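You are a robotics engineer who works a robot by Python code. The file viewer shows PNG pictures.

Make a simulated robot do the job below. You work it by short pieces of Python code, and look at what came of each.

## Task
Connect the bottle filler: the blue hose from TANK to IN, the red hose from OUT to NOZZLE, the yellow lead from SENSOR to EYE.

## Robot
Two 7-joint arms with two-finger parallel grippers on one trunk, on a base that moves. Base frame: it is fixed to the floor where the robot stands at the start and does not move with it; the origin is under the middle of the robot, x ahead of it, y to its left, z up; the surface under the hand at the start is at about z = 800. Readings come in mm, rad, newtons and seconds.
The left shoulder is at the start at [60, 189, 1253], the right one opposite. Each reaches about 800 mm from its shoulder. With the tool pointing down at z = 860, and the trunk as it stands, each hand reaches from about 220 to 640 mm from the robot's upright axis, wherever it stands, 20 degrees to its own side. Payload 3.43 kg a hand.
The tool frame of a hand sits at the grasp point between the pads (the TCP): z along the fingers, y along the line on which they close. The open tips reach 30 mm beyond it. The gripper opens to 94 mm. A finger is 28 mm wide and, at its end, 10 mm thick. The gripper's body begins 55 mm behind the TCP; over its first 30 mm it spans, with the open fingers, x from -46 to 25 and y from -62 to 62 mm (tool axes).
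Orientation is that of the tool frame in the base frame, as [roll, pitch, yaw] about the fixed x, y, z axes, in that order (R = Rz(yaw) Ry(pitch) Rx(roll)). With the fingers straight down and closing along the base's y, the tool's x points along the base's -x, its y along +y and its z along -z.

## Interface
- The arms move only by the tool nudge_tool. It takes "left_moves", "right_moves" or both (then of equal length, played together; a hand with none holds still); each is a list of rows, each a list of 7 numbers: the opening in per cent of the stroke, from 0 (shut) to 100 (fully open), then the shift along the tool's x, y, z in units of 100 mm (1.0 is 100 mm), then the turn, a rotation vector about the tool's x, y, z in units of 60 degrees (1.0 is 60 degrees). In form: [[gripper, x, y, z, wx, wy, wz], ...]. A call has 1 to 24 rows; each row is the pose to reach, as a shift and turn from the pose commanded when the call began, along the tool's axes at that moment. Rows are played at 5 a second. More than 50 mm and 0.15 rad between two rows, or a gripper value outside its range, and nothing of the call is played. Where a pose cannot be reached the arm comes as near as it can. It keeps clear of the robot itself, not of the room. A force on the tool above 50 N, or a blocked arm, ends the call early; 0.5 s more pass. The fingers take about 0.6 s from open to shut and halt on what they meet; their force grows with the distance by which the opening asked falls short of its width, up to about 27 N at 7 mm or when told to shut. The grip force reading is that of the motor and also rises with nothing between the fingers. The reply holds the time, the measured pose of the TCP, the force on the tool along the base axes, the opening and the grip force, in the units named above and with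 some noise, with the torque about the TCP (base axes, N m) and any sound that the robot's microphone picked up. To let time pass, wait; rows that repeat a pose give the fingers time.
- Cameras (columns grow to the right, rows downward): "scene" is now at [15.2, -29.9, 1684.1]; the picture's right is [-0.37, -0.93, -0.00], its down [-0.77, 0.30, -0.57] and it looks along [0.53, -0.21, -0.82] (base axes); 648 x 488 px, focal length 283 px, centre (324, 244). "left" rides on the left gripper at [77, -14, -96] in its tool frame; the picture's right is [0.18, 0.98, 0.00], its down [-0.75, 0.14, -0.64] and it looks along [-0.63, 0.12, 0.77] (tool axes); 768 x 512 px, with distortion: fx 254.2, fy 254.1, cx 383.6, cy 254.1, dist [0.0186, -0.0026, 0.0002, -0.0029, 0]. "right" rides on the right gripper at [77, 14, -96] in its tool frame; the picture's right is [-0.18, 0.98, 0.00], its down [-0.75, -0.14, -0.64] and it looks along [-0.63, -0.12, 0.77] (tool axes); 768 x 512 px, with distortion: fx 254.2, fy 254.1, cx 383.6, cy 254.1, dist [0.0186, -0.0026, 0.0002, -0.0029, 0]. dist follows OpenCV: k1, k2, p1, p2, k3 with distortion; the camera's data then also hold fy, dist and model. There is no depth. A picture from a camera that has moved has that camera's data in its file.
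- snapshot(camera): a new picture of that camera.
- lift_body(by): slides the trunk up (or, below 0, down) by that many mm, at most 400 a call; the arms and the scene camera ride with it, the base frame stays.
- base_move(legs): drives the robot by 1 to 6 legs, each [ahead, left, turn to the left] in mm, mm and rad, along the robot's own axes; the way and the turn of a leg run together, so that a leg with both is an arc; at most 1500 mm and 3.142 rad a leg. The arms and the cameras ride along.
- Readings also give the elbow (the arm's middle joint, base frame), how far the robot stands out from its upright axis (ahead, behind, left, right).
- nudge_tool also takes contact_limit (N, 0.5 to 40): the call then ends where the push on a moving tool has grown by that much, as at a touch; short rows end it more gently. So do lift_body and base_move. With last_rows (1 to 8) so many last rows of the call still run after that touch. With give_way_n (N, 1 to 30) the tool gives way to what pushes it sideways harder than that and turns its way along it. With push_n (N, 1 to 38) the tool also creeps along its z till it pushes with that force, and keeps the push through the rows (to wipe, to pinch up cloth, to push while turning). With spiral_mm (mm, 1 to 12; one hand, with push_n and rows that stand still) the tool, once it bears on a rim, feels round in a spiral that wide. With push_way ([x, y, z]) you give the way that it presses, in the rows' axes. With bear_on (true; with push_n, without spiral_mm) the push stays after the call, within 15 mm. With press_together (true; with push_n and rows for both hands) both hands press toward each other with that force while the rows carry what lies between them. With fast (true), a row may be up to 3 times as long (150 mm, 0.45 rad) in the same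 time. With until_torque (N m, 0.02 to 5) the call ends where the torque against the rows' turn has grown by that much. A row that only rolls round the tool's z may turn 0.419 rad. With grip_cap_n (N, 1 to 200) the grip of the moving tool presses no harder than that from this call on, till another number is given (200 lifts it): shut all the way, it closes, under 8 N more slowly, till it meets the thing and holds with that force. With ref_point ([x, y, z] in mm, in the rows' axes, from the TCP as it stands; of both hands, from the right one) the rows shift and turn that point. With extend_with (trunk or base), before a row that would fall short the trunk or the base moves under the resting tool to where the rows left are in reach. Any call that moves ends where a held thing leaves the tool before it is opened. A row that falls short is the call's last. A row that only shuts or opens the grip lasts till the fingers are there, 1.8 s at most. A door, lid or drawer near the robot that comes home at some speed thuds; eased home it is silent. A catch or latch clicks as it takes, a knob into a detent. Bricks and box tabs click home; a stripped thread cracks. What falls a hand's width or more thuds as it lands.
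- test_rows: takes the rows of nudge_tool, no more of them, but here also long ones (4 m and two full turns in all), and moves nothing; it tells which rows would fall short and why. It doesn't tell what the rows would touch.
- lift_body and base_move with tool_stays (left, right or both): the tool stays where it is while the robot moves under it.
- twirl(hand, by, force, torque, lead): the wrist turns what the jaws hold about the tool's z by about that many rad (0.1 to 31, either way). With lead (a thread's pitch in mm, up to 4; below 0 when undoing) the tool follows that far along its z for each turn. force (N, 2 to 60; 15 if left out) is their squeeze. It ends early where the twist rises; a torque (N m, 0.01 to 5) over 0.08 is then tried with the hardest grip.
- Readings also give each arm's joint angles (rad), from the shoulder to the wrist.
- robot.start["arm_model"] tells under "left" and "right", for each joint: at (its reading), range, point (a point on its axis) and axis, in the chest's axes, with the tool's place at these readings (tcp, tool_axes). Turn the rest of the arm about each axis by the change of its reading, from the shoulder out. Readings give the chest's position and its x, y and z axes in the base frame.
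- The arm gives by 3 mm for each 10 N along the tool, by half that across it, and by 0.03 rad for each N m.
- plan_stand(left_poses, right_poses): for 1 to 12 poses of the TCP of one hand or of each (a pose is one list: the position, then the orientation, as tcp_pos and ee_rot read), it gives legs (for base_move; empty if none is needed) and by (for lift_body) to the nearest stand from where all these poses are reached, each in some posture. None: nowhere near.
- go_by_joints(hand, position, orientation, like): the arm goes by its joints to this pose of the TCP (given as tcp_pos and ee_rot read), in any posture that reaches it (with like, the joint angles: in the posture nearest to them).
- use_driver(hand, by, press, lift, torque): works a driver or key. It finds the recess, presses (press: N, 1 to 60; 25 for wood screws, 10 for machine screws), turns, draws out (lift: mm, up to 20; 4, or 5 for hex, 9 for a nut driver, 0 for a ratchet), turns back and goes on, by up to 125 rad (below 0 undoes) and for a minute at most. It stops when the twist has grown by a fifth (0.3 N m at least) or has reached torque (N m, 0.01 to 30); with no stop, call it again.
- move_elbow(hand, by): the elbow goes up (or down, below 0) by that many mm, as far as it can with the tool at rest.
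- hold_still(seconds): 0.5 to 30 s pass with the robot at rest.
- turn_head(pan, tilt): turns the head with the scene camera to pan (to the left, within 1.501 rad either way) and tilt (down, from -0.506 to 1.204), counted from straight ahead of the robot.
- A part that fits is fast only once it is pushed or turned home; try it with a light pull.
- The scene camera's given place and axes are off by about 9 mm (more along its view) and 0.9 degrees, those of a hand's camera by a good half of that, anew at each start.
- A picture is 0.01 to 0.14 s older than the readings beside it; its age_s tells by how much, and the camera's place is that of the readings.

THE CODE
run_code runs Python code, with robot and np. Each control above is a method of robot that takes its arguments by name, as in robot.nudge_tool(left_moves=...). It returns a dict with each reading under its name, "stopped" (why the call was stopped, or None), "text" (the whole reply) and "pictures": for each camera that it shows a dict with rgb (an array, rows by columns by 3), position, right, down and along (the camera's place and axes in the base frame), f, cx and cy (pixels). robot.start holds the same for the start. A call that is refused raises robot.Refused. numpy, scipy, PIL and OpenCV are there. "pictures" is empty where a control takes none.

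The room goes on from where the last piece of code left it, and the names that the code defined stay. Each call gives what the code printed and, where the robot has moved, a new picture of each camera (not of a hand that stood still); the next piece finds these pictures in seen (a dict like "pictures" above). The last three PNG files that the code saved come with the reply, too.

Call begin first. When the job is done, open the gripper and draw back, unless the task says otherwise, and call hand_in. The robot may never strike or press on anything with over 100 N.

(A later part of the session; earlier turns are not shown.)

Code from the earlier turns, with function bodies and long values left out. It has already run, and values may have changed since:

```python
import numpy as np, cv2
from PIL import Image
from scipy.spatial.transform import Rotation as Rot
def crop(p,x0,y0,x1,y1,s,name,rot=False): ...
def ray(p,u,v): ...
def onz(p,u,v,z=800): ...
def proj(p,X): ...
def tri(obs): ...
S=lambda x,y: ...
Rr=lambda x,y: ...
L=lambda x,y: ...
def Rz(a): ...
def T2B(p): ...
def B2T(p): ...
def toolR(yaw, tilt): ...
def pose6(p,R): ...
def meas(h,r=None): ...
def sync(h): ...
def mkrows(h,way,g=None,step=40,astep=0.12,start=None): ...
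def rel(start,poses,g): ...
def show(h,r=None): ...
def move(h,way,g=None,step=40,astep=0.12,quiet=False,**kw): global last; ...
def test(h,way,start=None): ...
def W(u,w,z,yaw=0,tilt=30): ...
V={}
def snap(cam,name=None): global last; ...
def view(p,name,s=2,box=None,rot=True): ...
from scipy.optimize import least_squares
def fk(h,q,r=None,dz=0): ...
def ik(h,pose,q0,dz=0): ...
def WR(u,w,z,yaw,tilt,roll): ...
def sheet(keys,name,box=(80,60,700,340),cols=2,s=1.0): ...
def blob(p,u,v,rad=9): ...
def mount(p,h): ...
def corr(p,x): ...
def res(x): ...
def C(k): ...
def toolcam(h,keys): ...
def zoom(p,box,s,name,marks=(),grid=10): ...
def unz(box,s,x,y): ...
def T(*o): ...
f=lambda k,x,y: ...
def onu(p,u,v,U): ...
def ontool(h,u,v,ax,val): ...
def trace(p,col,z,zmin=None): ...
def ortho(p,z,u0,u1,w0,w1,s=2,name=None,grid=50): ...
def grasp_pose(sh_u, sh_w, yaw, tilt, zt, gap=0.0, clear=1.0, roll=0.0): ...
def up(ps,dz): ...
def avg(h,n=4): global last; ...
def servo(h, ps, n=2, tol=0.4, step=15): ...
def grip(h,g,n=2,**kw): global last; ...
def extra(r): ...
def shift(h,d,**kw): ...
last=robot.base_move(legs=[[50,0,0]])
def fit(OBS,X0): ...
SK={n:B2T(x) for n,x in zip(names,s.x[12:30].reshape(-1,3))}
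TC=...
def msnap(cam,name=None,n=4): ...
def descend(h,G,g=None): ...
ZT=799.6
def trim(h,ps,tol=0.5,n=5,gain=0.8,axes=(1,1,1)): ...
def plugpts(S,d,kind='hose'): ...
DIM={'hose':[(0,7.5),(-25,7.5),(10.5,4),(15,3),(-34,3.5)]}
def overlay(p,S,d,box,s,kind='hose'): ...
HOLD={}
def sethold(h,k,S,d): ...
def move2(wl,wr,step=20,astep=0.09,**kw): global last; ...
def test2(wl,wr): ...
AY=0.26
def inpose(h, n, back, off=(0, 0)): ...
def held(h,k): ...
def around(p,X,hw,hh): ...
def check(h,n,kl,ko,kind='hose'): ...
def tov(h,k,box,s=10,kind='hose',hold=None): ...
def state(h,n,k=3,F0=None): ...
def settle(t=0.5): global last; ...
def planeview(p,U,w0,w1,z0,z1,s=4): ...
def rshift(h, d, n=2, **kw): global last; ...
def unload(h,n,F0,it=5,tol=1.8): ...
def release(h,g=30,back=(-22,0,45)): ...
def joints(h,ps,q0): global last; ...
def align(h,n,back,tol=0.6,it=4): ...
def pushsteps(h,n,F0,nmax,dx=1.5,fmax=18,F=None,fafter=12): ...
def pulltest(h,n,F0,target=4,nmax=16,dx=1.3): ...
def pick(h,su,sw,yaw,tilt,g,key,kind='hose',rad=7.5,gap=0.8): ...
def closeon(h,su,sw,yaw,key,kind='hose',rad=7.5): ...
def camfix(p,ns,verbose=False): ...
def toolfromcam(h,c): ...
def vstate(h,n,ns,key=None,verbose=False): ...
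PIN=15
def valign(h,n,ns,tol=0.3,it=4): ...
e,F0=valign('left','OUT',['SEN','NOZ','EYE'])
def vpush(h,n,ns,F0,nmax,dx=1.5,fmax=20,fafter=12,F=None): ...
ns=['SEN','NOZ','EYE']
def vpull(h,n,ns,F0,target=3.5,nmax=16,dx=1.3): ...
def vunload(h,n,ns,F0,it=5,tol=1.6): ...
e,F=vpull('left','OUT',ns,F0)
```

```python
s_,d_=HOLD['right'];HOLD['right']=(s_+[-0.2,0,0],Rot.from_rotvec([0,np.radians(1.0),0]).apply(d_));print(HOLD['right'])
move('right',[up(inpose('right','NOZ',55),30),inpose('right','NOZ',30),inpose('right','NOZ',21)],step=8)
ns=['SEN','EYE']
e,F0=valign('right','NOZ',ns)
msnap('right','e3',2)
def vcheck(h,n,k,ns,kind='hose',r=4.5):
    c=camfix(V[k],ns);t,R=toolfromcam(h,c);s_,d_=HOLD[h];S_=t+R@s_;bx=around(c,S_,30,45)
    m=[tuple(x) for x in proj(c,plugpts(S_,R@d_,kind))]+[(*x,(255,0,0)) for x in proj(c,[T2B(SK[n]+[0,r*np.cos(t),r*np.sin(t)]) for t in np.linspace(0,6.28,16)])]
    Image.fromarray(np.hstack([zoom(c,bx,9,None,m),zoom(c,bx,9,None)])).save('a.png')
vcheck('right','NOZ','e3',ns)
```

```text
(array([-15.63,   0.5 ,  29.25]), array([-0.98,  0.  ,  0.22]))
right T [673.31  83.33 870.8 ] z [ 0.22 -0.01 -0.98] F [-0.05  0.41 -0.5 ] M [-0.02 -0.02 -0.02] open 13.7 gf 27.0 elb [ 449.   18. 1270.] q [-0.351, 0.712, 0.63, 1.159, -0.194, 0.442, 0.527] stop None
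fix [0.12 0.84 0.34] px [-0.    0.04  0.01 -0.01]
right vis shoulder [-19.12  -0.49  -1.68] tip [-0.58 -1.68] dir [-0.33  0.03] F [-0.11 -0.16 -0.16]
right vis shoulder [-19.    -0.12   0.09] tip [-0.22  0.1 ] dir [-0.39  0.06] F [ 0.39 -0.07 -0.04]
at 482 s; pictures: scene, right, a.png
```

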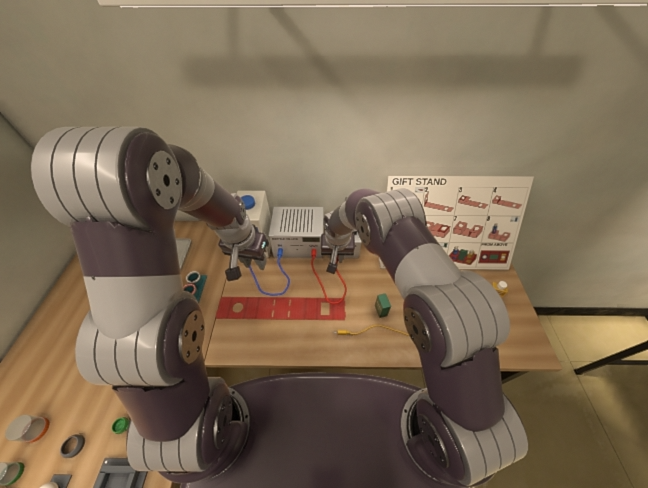

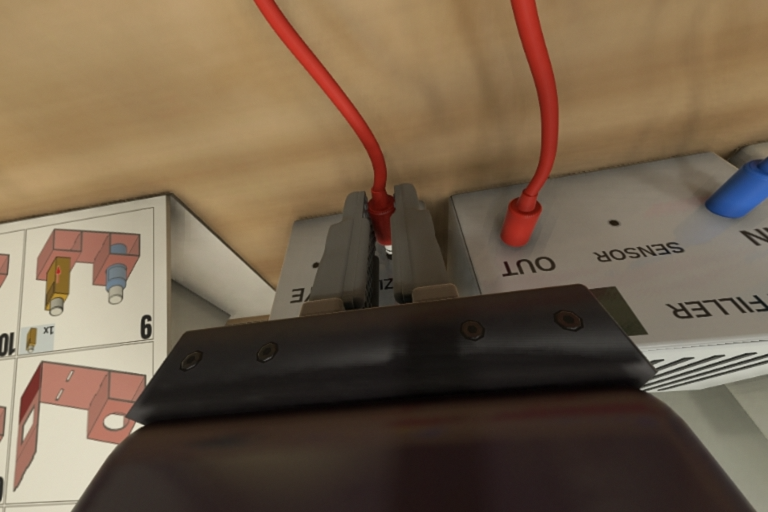

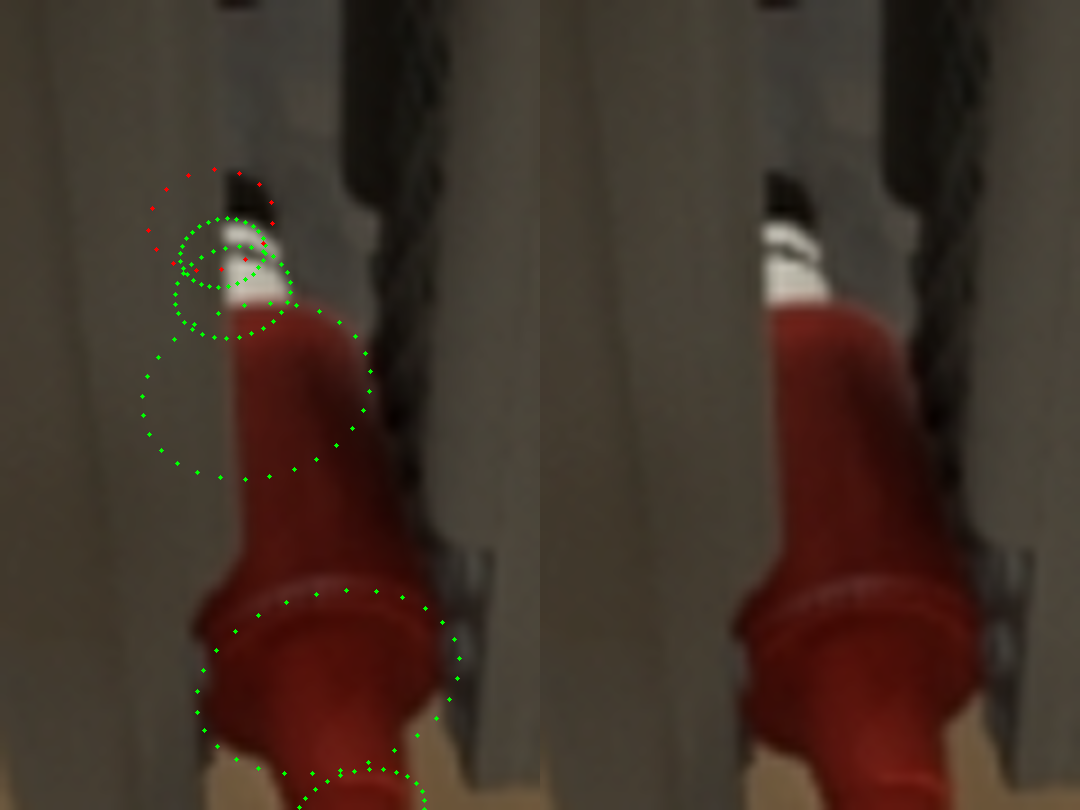

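```python
ns=['SEN']
rshift('right',[-e[0]-9,0,0],n=10,contact_limit=4)
e,d,F=vstate('right','NOZ',ns)
if e[0]>-12.5: e,F=vpush('right','NOZ',ns,F0,16,F=F)
show('right')
```

```text
>> stopped in row 7 (right hand): the force on the tool changed by as much as was asked; the commanded pose now lies on the row's line, as far along as the tool got
right vis shoulder [-12.64  -0.04   0.66] tip [-0.12  0.73] dir [-0.3   0.25] F [-0.17  1.17  2.4 ]
right T [680.21  84.04 874.2 ] z [ 0.22 -0.   -0.98] F [0.82 1.49 2.3 ] M [ 0.05 -0.1   0.07] open 13.7 gf 26.8 elb [ 450.   17. 1266.] q [-0.346, 0.728, 0.614, 1.14, -0.185, 0.457, 0.511] stop None
at 485 s; pictures: scene, right
```

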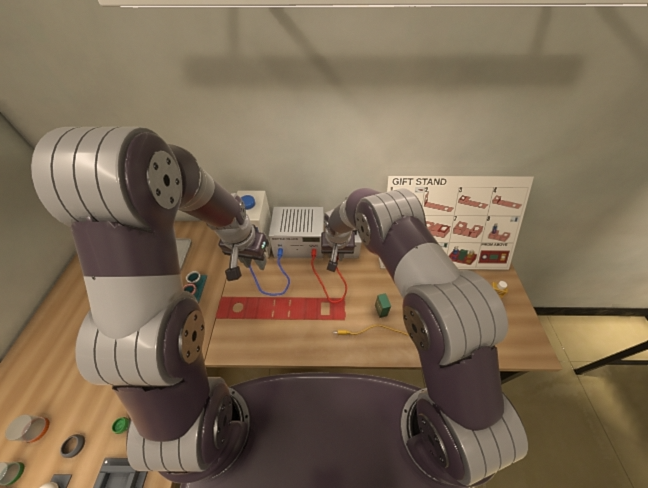

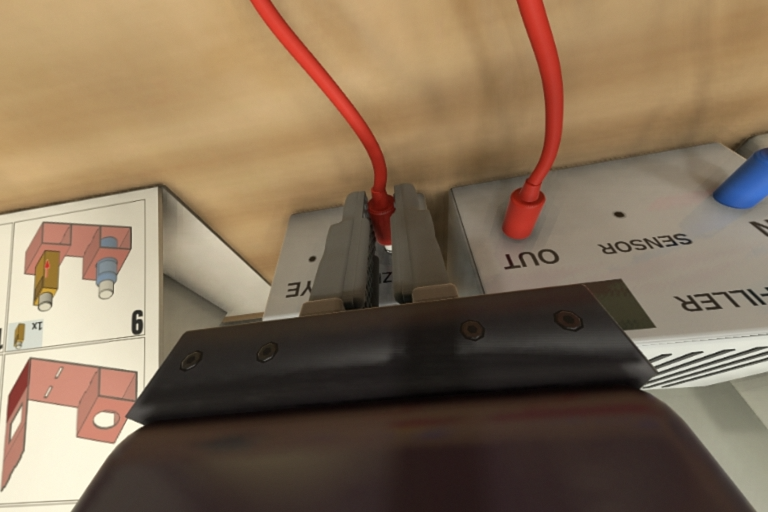

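```python
ns=['SEN','EYE']
rshift('right',[0.5,0.3,0.6],n=1)
e,d,F=vstate('right','NOZ',ns)
e,F=vpush('right','NOZ',ns,F0,18,F=F)
show('right')
```

```text
right vis shoulder [-12.89  -0.17   0.75] tip [-0.25  0.78] dir [-0.28  0.11] F [-0.25  1.8   0.21]
right vis shoulder [-12.23  -0.11   0.74] tip [-0.2   0.73] dir [-0.35 -0.01] F [-1.25 -0.53  0.09]
right vis shoulder [-11.36  -0.04   0.79] tip [-0.15  0.73] dir [-0.42 -0.21] F [-3.03 -0.99 -0.19]
right vis shoulder [-10.37  -0.04   0.8 ] tip [-0.15  0.74] dir [-0.44 -0.23] F [-5.01 -0.84  1.05]
right vis shoulder [-7.92 -0.11  0.71] tip [-0.21  0.67] dir [-0.36 -0.16] F [-2.67 -0.75  0.96]
right vis shoulder [-7.7  -0.12  0.72] tip [-0.21  0.67] dir [-0.34 -0.2 ] F [-3.38 -0.78  0.94]
right vis shoulder [-7.   -0.02  0.79] tip [-0.13  0.73] dir [-0.42 -0.23] F [-5.83 -0.82  1.14]
right vis shoulder [-6.05 -0.1   0.88] tip [-0.17  0.74] dir [-0.26 -0.53] F [-9.31  2.13  1.48]
right vis shoulder [-5.54 -0.12  0.89] tip [-0.21  0.76] dir [-0.34 -0.51] F [-11.13  -0.6    3.81]
right vis shoulder [-5.1  -0.17  0.91] tip [-0.25  0.72] dir [-0.31 -0.72] F [-12.37   0.11   2.48]
  >> heard: snap
right vis shoulder [-2.42 -0.16  0.94] tip [-0.24  0.74] dir [-0.31 -0.74] F [-10.07   0.08   0.37]
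right vis shoulder [-1.04 -0.12  0.97] tip [-0.21  0.81] dir [-0.35 -0.61] F [-10.57  -0.04   2.41]
right vis shoulder [-0.98 -0.15  1.02] tip [-0.22  0.77] dir [-0.28 -0.96] F [-12.84   0.25   0.87]
right vis shoulder [-0.96 -0.12  0.98] tip [-0.19  0.72] dir [-0.26 -0.98] F [-16.64  -0.13   1.16]
right vis shoulder [-0.94 -0.15  0.98] tip [-0.21  0.7 ] dir [-0.21 -1.06] F [-18.83   2.46   0.36]
right vis shoulder [-0.96 -0.17  1.02] tip [-0.24  0.69] dir [-0.28 -1.26] F [-22.55   0.8    1.6 ]
right T [691.18  83.63 874.6 ] z [ 0.2  -0.01 -0.98] F [-23.03   1.16   2.5 ] M [0.03 0.4  0.08] open 13.7 gf 27.1 elb [ 461.   16. 1257.] q [-0.333, 0.806, 0.552, 1.063, -0.141, 0.543, 0.454] stop None
at 510 s; pictures: scene, right
```

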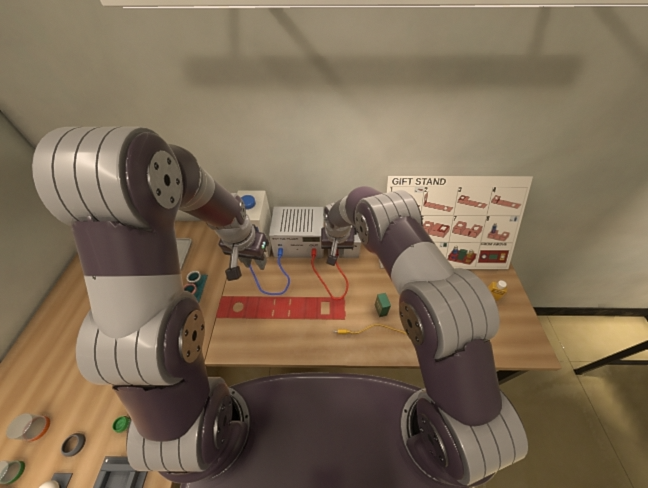

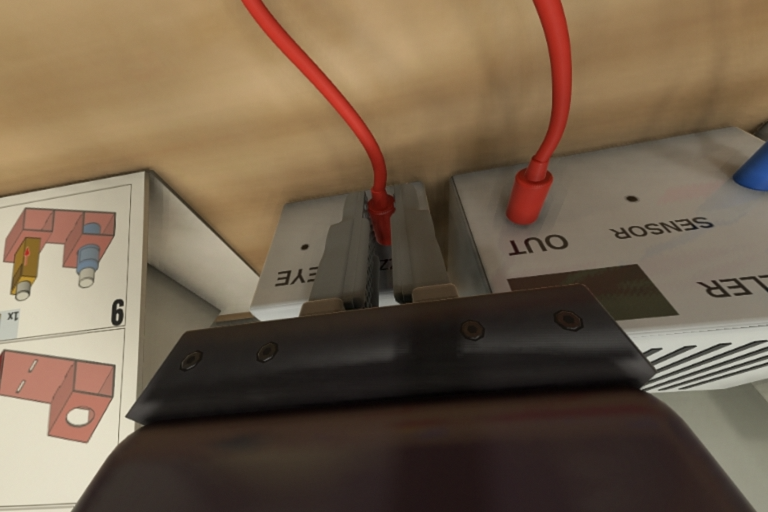

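```python
rshift('right',[-4,0,0],n=4)
e,F=vpull('right','NOZ',ns,F0)
if e[0]>-1.8:
    vunload('right','NOZ',ns,F0)
    release('right',30)
    move('right',[W(620,60,960,0,12)],step=15)
    msnap('right','o5',2);view(V['o5'],'a.png',2,(80,0,700,340))
```

```text
right vis shoulder [-0.87 -0.2   0.97] tip [-0.25  0.71] dir [-0.21 -1.02] F [-12.11   0.11  -1.2 ]
right vis shoulder [-0.87 -0.21  0.91] tip [-0.29  0.71] dir [-0.32 -0.76] F [-7.89 -2.58  0.43]
right vis shoulder [-0.93 -0.18  0.96] tip [-0.26  0.81] dir [-0.28 -0.58] F [-5.63 -0.33 -0.23]
right vis shoulder [-0.93 -0.19  0.96] tip [-0.26  0.83] dir [-0.28 -0.49] F [-3.09 -0.49 -1.31]
right vis shoulder [-1.04 -0.07  1.  ] tip [-0.18  0.93] dir [-0.4  -0.28] F [-0.06 -1.05 -3.43]
right vis shoulder [-1.03 -0.13  0.92] tip [-0.23  0.93] dir [-0.38  0.05] F [ 2.21 -1.79 -1.4 ]
right vis shoulder [-0.99 -0.15  0.83] tip [-0.24  0.89] dir [-0.37  0.25] F [ 4.67 -2.12 -2.02]
right vis shoulder [-1.   -0.14  0.83] tip [-0.24  0.89] dir [-0.37  0.26] F [ 4.7  -1.87 -1.62]
right vis shoulder [-1.12 -0.17  0.9 ] tip [-0.23  0.91] dir [-0.21  0.05] F [ 1.62  3.05 -1.43]
right vis shoulder [-1.04 -0.16  0.85] tip [-0.25  0.91] dir [-0.34  0.26] F [ 0.36 -1.42  2.35]
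right vis shoulder [-1.05 -0.16  0.86] tip [-0.25  0.9 ] dir [-0.34  0.16] F [-0.03 -1.33  0.1 ]
right T [690.39  83.75 874.1 ] z [ 0.22 -0.01 -0.98] F [-0.71  1.01  0.9 ] M [ 0.02 -0.   -0.01] open 28.4 gf 0.1 elb [ 455.   19. 1261.] q [-0.339, 0.77, 0.579, 1.094, -0.171, 0.496, 0.492] stop None
right T [667.93  83.41 920.1 ] z [ 0.22 -0.01 -0.97] F [-0.4  -0.37  0.1 ] M [-0.01 -0.   -0.01] open 28.4 gf 0.0 elb [ 430.   11. 1302.] q [-0.356, 0.59, 0.611, 1.23, -0.175, 0.51, 0.51] stop None
right T [618.03  58.78 959.6 ] z [ 0.21 -0.   -0.98] F [ 0.88 -0.63 -0.2 ] M [-0.01  0.02  0.01] open 28.4 gf 0.0 elb [ 392.   -6. 1352.] q [-0.342, 0.332, 0.674, 1.464, -0.164, 0.48, 0.49] stop None
at 534 s; pictures: scene, right, a.png
```

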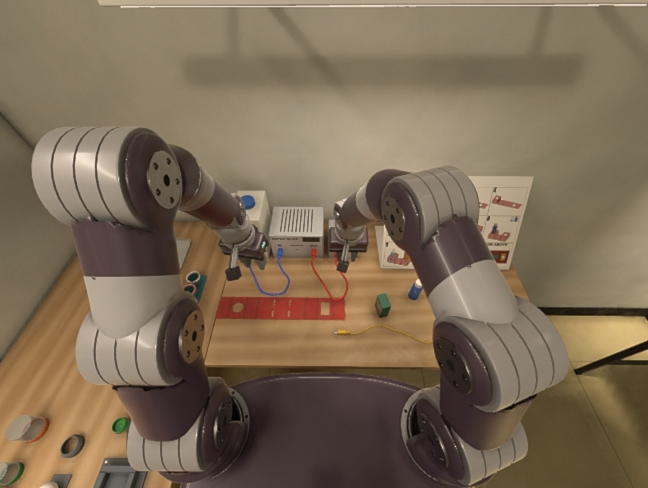

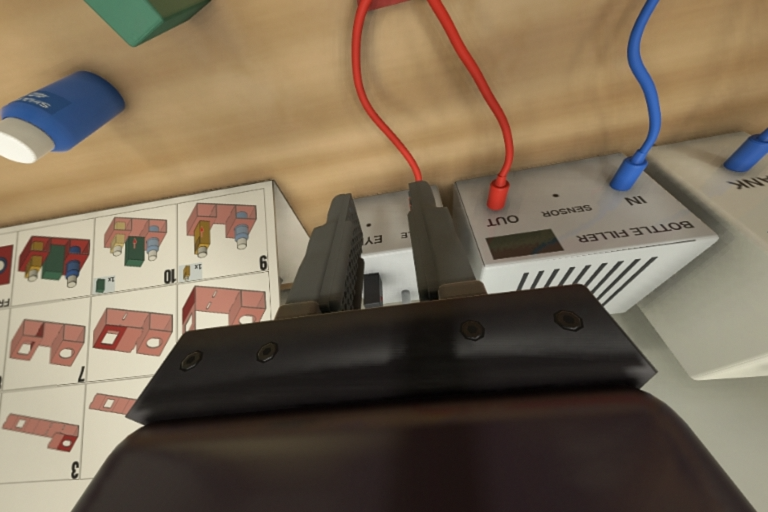

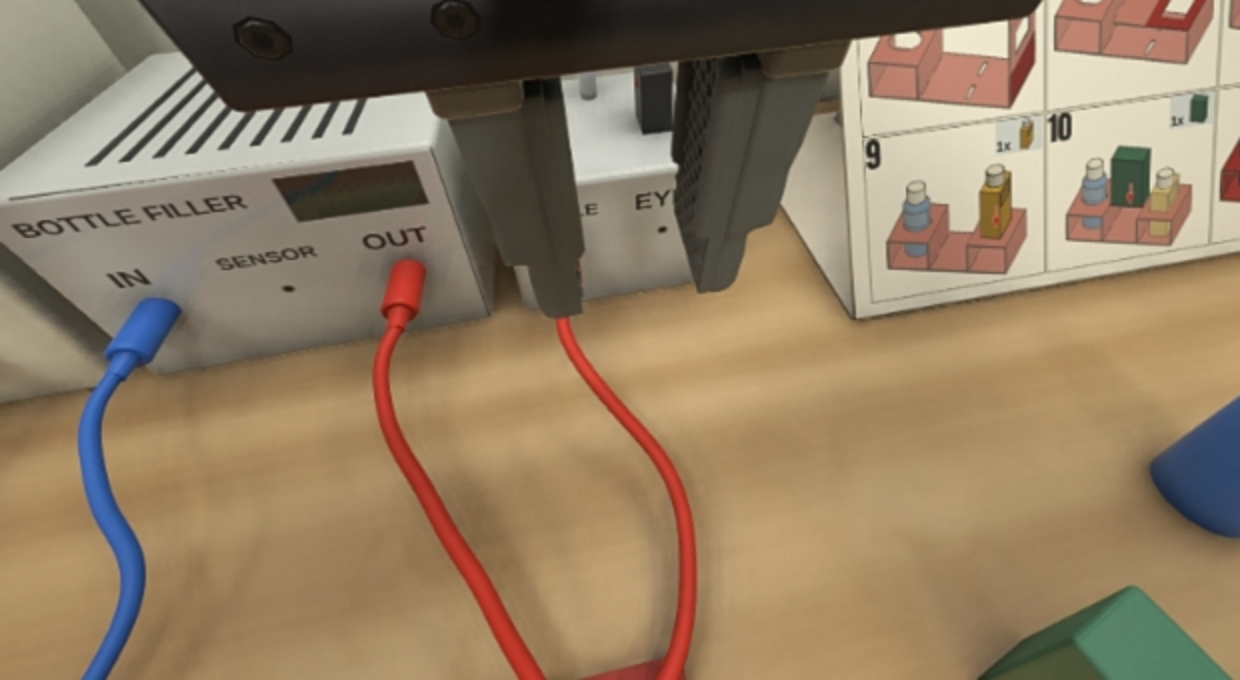

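```python
wr=[W(520,-100,980,-40,12),W(455,-255,950,-90,12),W(452,-262,880,-90,12)]
test('right',wr+[W(452,-262,833,-90,12)])
move('right',wr,step=25,astep=0.1,g=26)
wl=[W(480,180,980,50,12),W(452,70,940,90,12),W(452,58,880,90,12)]
t=test('left',wl+[W(452,55,833,90,12)])
if 'every row' in t['text']:
    move('left',wl,step=25,astep=0.1,g=26)
    msnap('left','y1',2);msnap('right','y2',2)
    _=ortho(C('y1'),ZT+6,415,495,20,120,10,'a.png',grid=10)
    _=ortho(C('y2'),ZT+6,415,495,-330,-230,10,'b.png',grid=10)
```

```text
every row is in reach
right T [ 452.06 -264.67  880.6 ] z [-0.   -0.2  -0.98] F [-0.86 -0.54 -0.4 ] M [-0.02 -0.03 -0.01] open 24.7 gf 0.1 elb [ 348. -161. 1324.] q [0.525, 0.049, 1.194, 1.564, -0.668, 0.293, 1.693] stop None
every row is in reach
left T [450.48  56.31 881.  ] z [-0.    0.21 -0.98] F [-0.21  0.56 -0.4 ] M [0.   0.02 0.01] open 24.5 gf 0.0 elb [ 367.  110. 1326.] q [-0.852, 0.698, 0.325, 1.765, -0.271, 0.525, 2.66] stop None
at 545 s; pictures: scene, right, left, a.png, b.png
```

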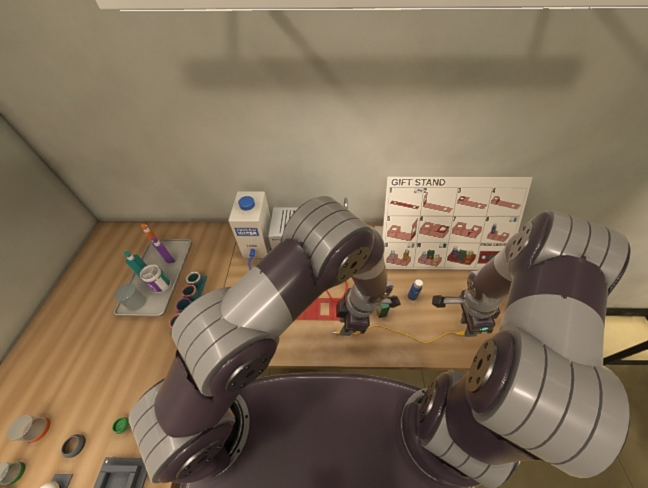

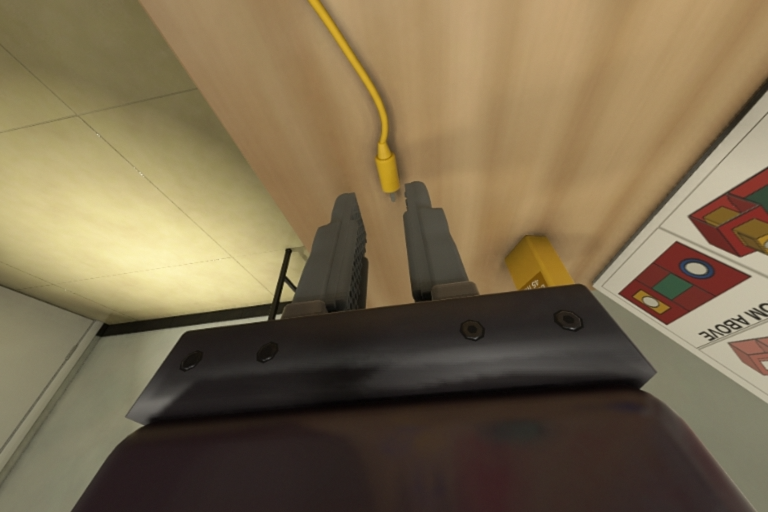

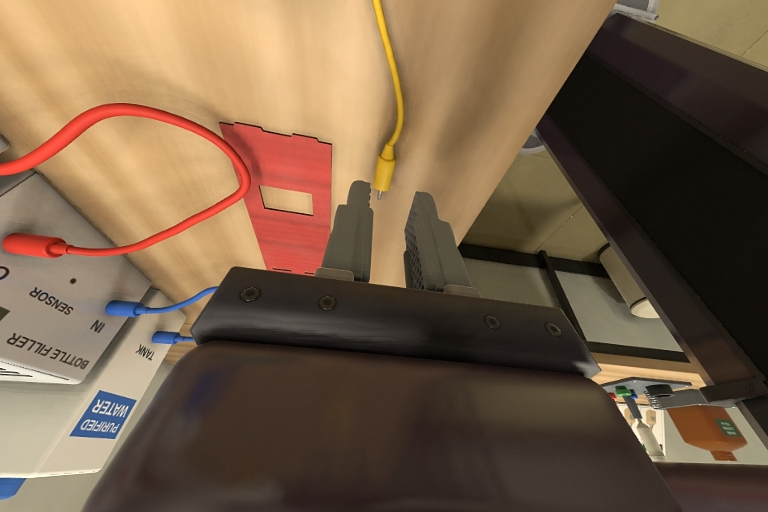

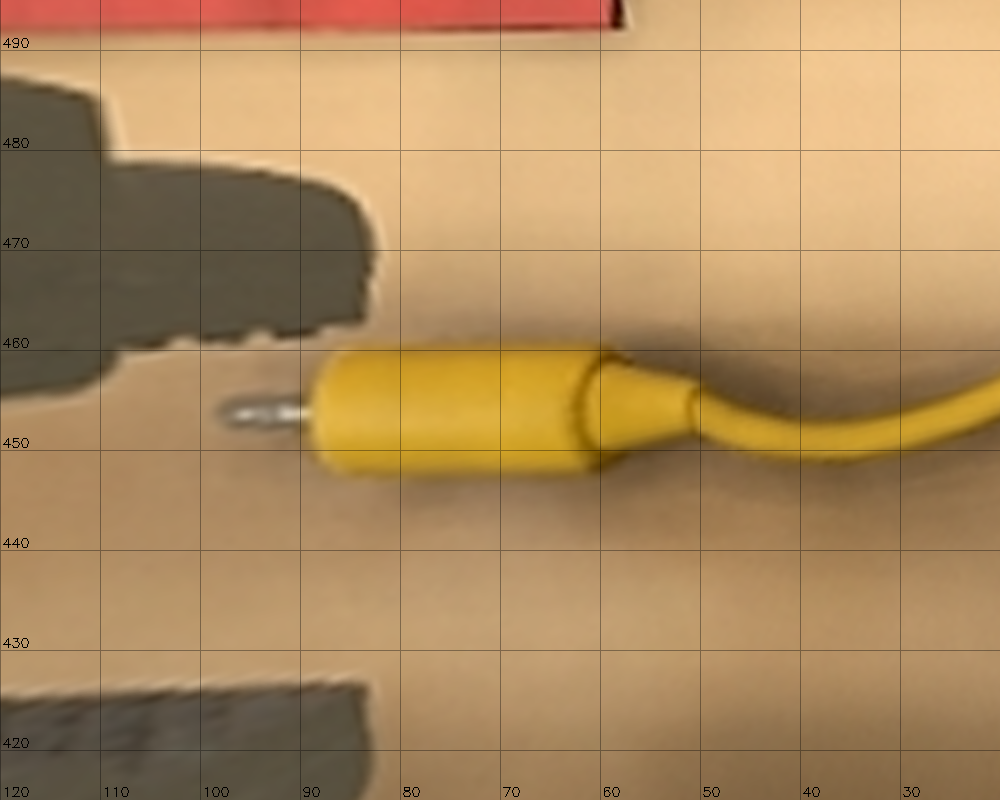

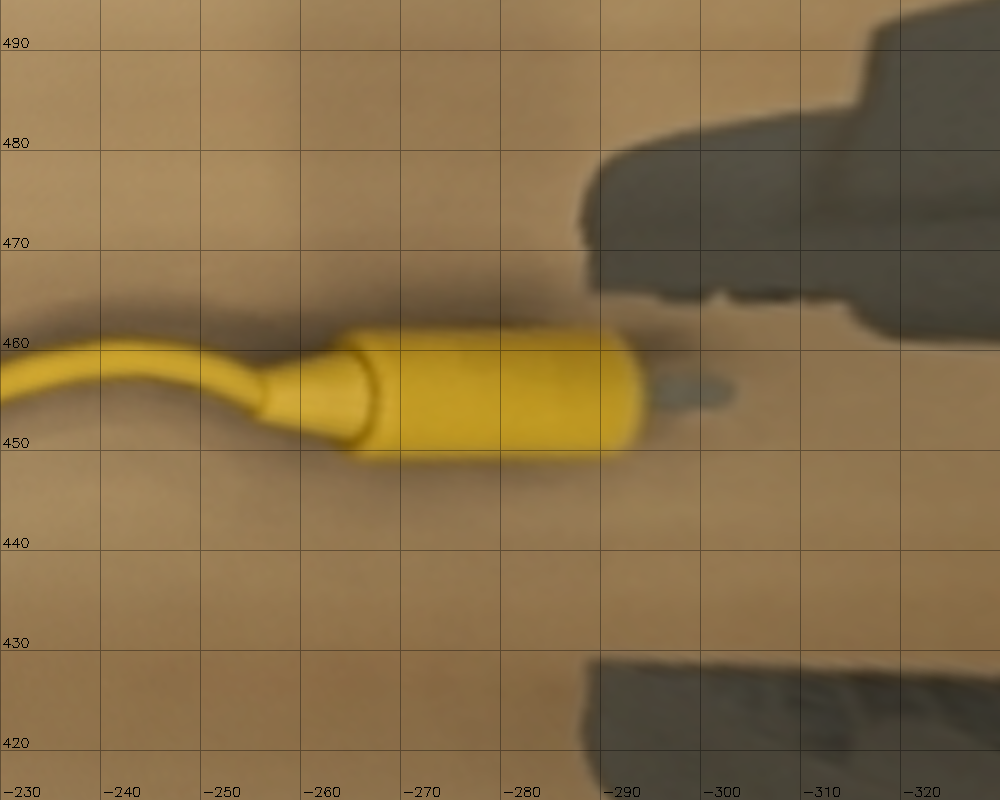

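```python
DIM['jack']=[(0,6.2),(-25.5,6.2),(12,1.75),(14,0.8),(-34.5,2.3)]
GL=pick('left',453.8,85,90.8,9,26,'y',gap=1.2)
GRr=pick('right',455.6,-290.6,-89.5,9,26,'y',gap=1.2)
msnap('left','y3',3);msnap('right','y4',3)
def tortho(h,k,rad,name):
    # view of the plane in which the plug's axis lies, in hand coordinates (fwd, left)
    p=V[k];t,R=toolfromcam(h,C(k));return t,R
_=ortho(C('y3'),ZT+6.2,430,480,35,115,14,'a.png',grid=5)
_=ortho(C('y4'),ZT+6.2,430,480,-320,-240,14,'b.png',grid=5)
for h,k in (('left','y3'),('right','y4')):
    t,R=toolfromcam(h,C(k));print(h,B2T(t),'tip z',B2T(t+R@[14,0,30]),'front',B2T(t+R@[-14,0,30]))
```

```text
servo err [-0.03  0.74 -1.22] [-0.12  0.09 -0.17] F [ 0.   -0.   -0.23]
  >> stopped in row 6 (left hand): the force on the tool changed by as much as was asked; the commanded pose now lies on the row's line, as far along as the tool got
lowest tip z [np.float64(800.08), np.float64(800.12)] err [-0.41  0.06 -0.02] F [-0.01  0.5  -0.03]
servo err [ 0.33 -0.41 -0.92] [ 0.23 -0.02  0.26] F [ 0.02 -0.06 -0.57]
  >> stopped in row 7 (right hand): the force on the tool changed by as much as was asked; the commanded pose now lies on the row's line, as far along as the tool got
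lowest tip z [np.float64(800.01), np.float64(800.02)] err [ 0.36  1.21 -0.12] F [0.06 0.13 0.13]
left [455.54  64.81 831.78] tip z [455.7   55.56 799.99] front [455.41  83.22 804.27]
right [ 455.48 -269.42  831.48] tip z [ 455.38 -260.19  799.69] front [ 455.71 -287.86  803.99]
at 569 s; pictures: scene, right, left, a.png, b.png
```

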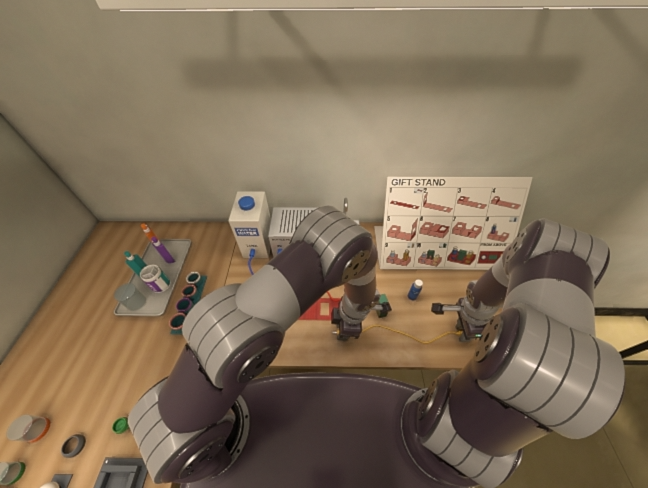

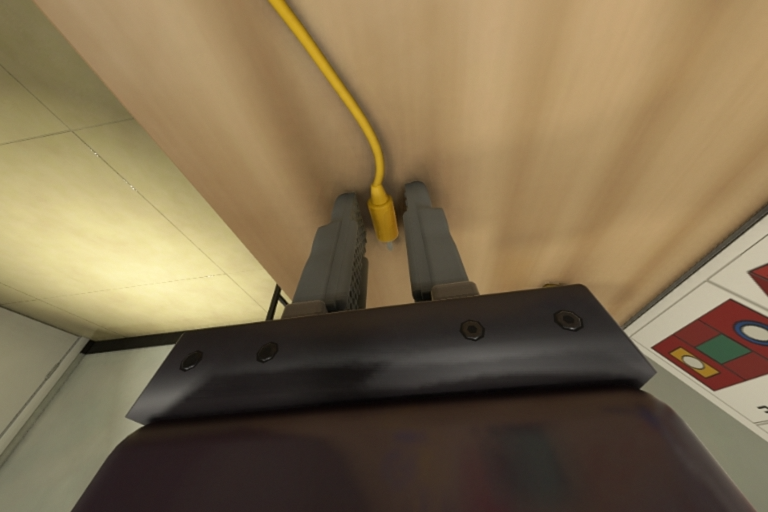

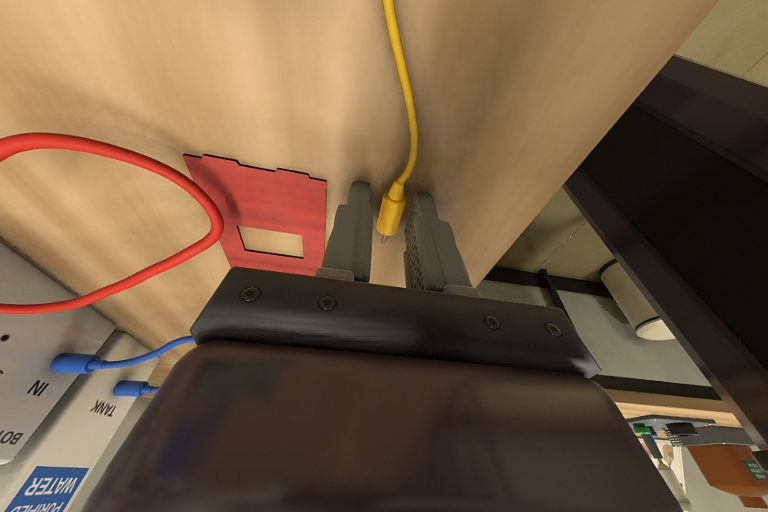

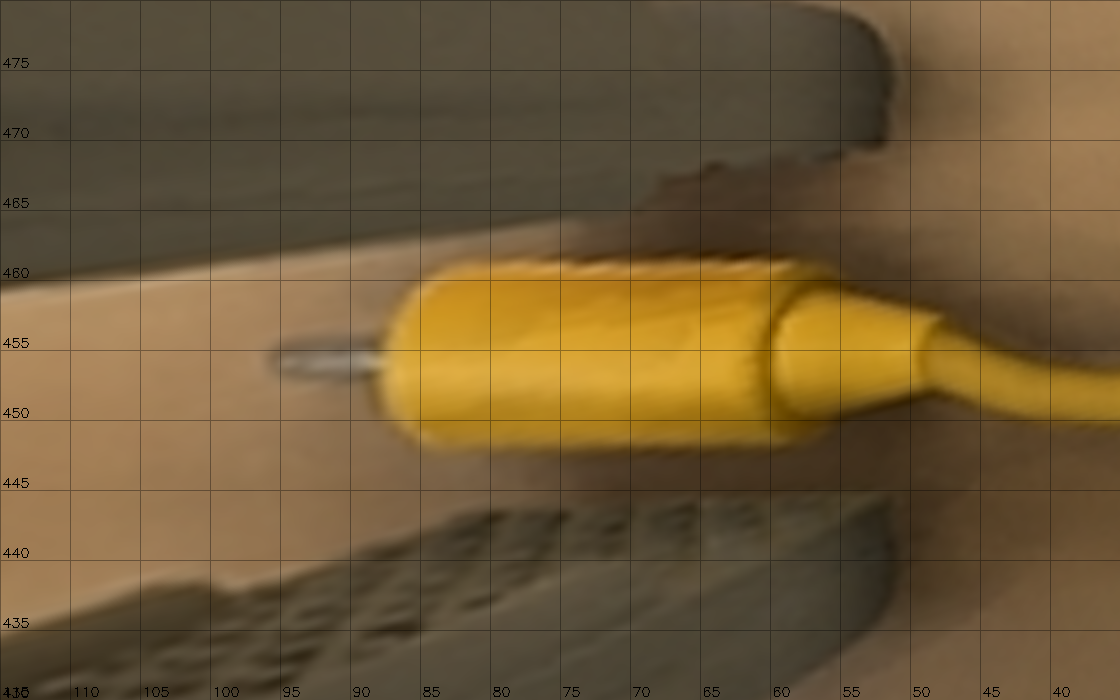

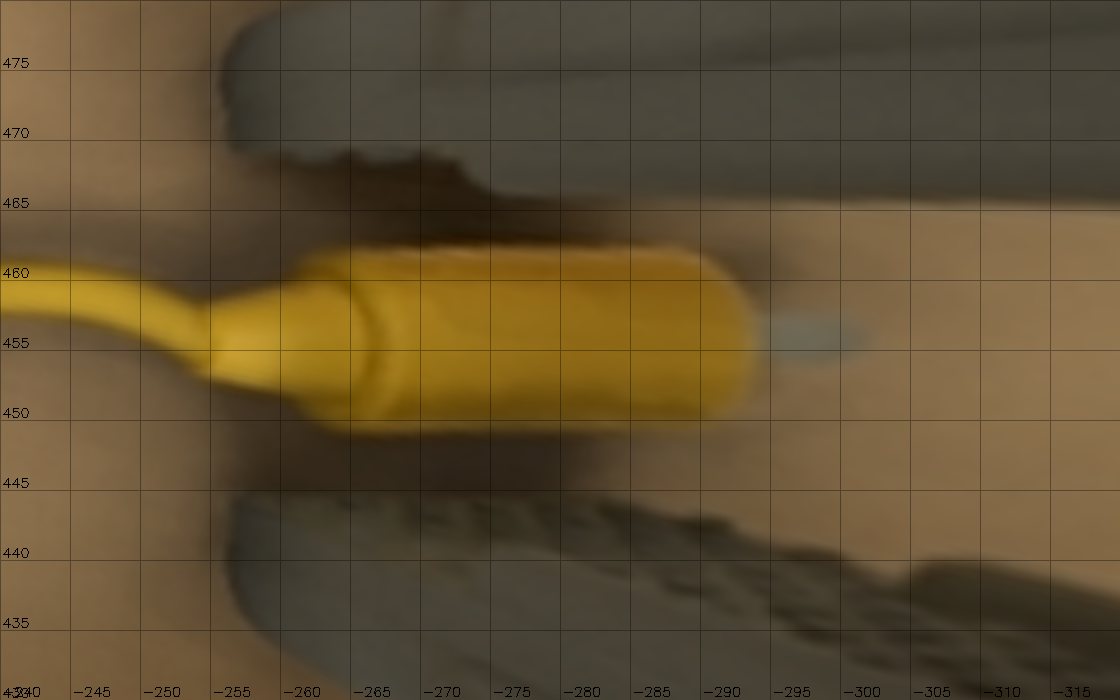

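```python
DIM['jack']=[(-0.5,6.5),(-25,6.5),(11.5,1.75),(13.8,0.5),(-34.5,2.6)]
rshift('left',[-0.7,-2.2,0.1],n=2);rshift('right',[0,0.8,0.1],n=1)
msnap('left','y3',3);msnap('right','y4',3)
_=ortho(C('y3'),ZT+6.5,435,475,40,110,14,'a.png',grid=5)
_2=ortho(C('y4'),ZT+6.5,435,475,-315,-245,14,'b.png',grid=5)
Image.fromarray(np.vstack([_,_2])).save('a.png')
for h,k in (('left','y3'),('right','y4')):
    t,R=toolfromcam(h,C(k));print(h,B2T(t),'tip z',B2T(t+R@[14,0,30]),'front',B2T(t+R@[-14,0,30]),B2T(last[h+'_mean force']))
grip('left',0,n=4);grip('right',0,n=4)
msnap('left','y5',3);msnap('right','y6',3)
bl=(372,175,412,252);br=(362,178,402,255)
Image.fromarray(np.hstack([zoom(V['y3'],bl,9,None),zoom(V['y5'],bl,9,None),zoom(V['y4'],br,9,None),zoom(V['y6'],br,9,None)])).save('b.png')
```

```text
left [454.23  64.2  833.87] tip z [454.39  55.01 802.06] front [454.06  82.68 806.4 ] [-0.43 -0.06  0.05]
right [ 455.47 -269.42  831.48] tip z [ 455.37 -260.18  799.69] front [ 455.7  -287.85  803.98] [-0.1   0.12  0.28]
left T [453.59  61.89 832.9 ] z [-0.    0.16 -0.99] F [-0.33  0.3   0.2 ] M [-0.04 -0.   -0.01] open 11.3 gf 26.8 elb [ 386.  107. 1291.] q [-0.817, 0.792, 0.386, 1.717, -0.291, 0.374, 2.667] stop None
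right T [ 455.75 -269.58  831.8 ] z [ 0.   -0.15 -0.99] F [-0.21 -0.29  0.3 ] M [ 0.    0.   -0.01] open 11.8 gf 27.0 elb [ 368. -185. 1288.] q [0.569, 0.243, 1.204, 1.438, -0.648, 0.213, 1.628] stop None
at 578 s; pictures: scene, right, left, a.png, b.png
```

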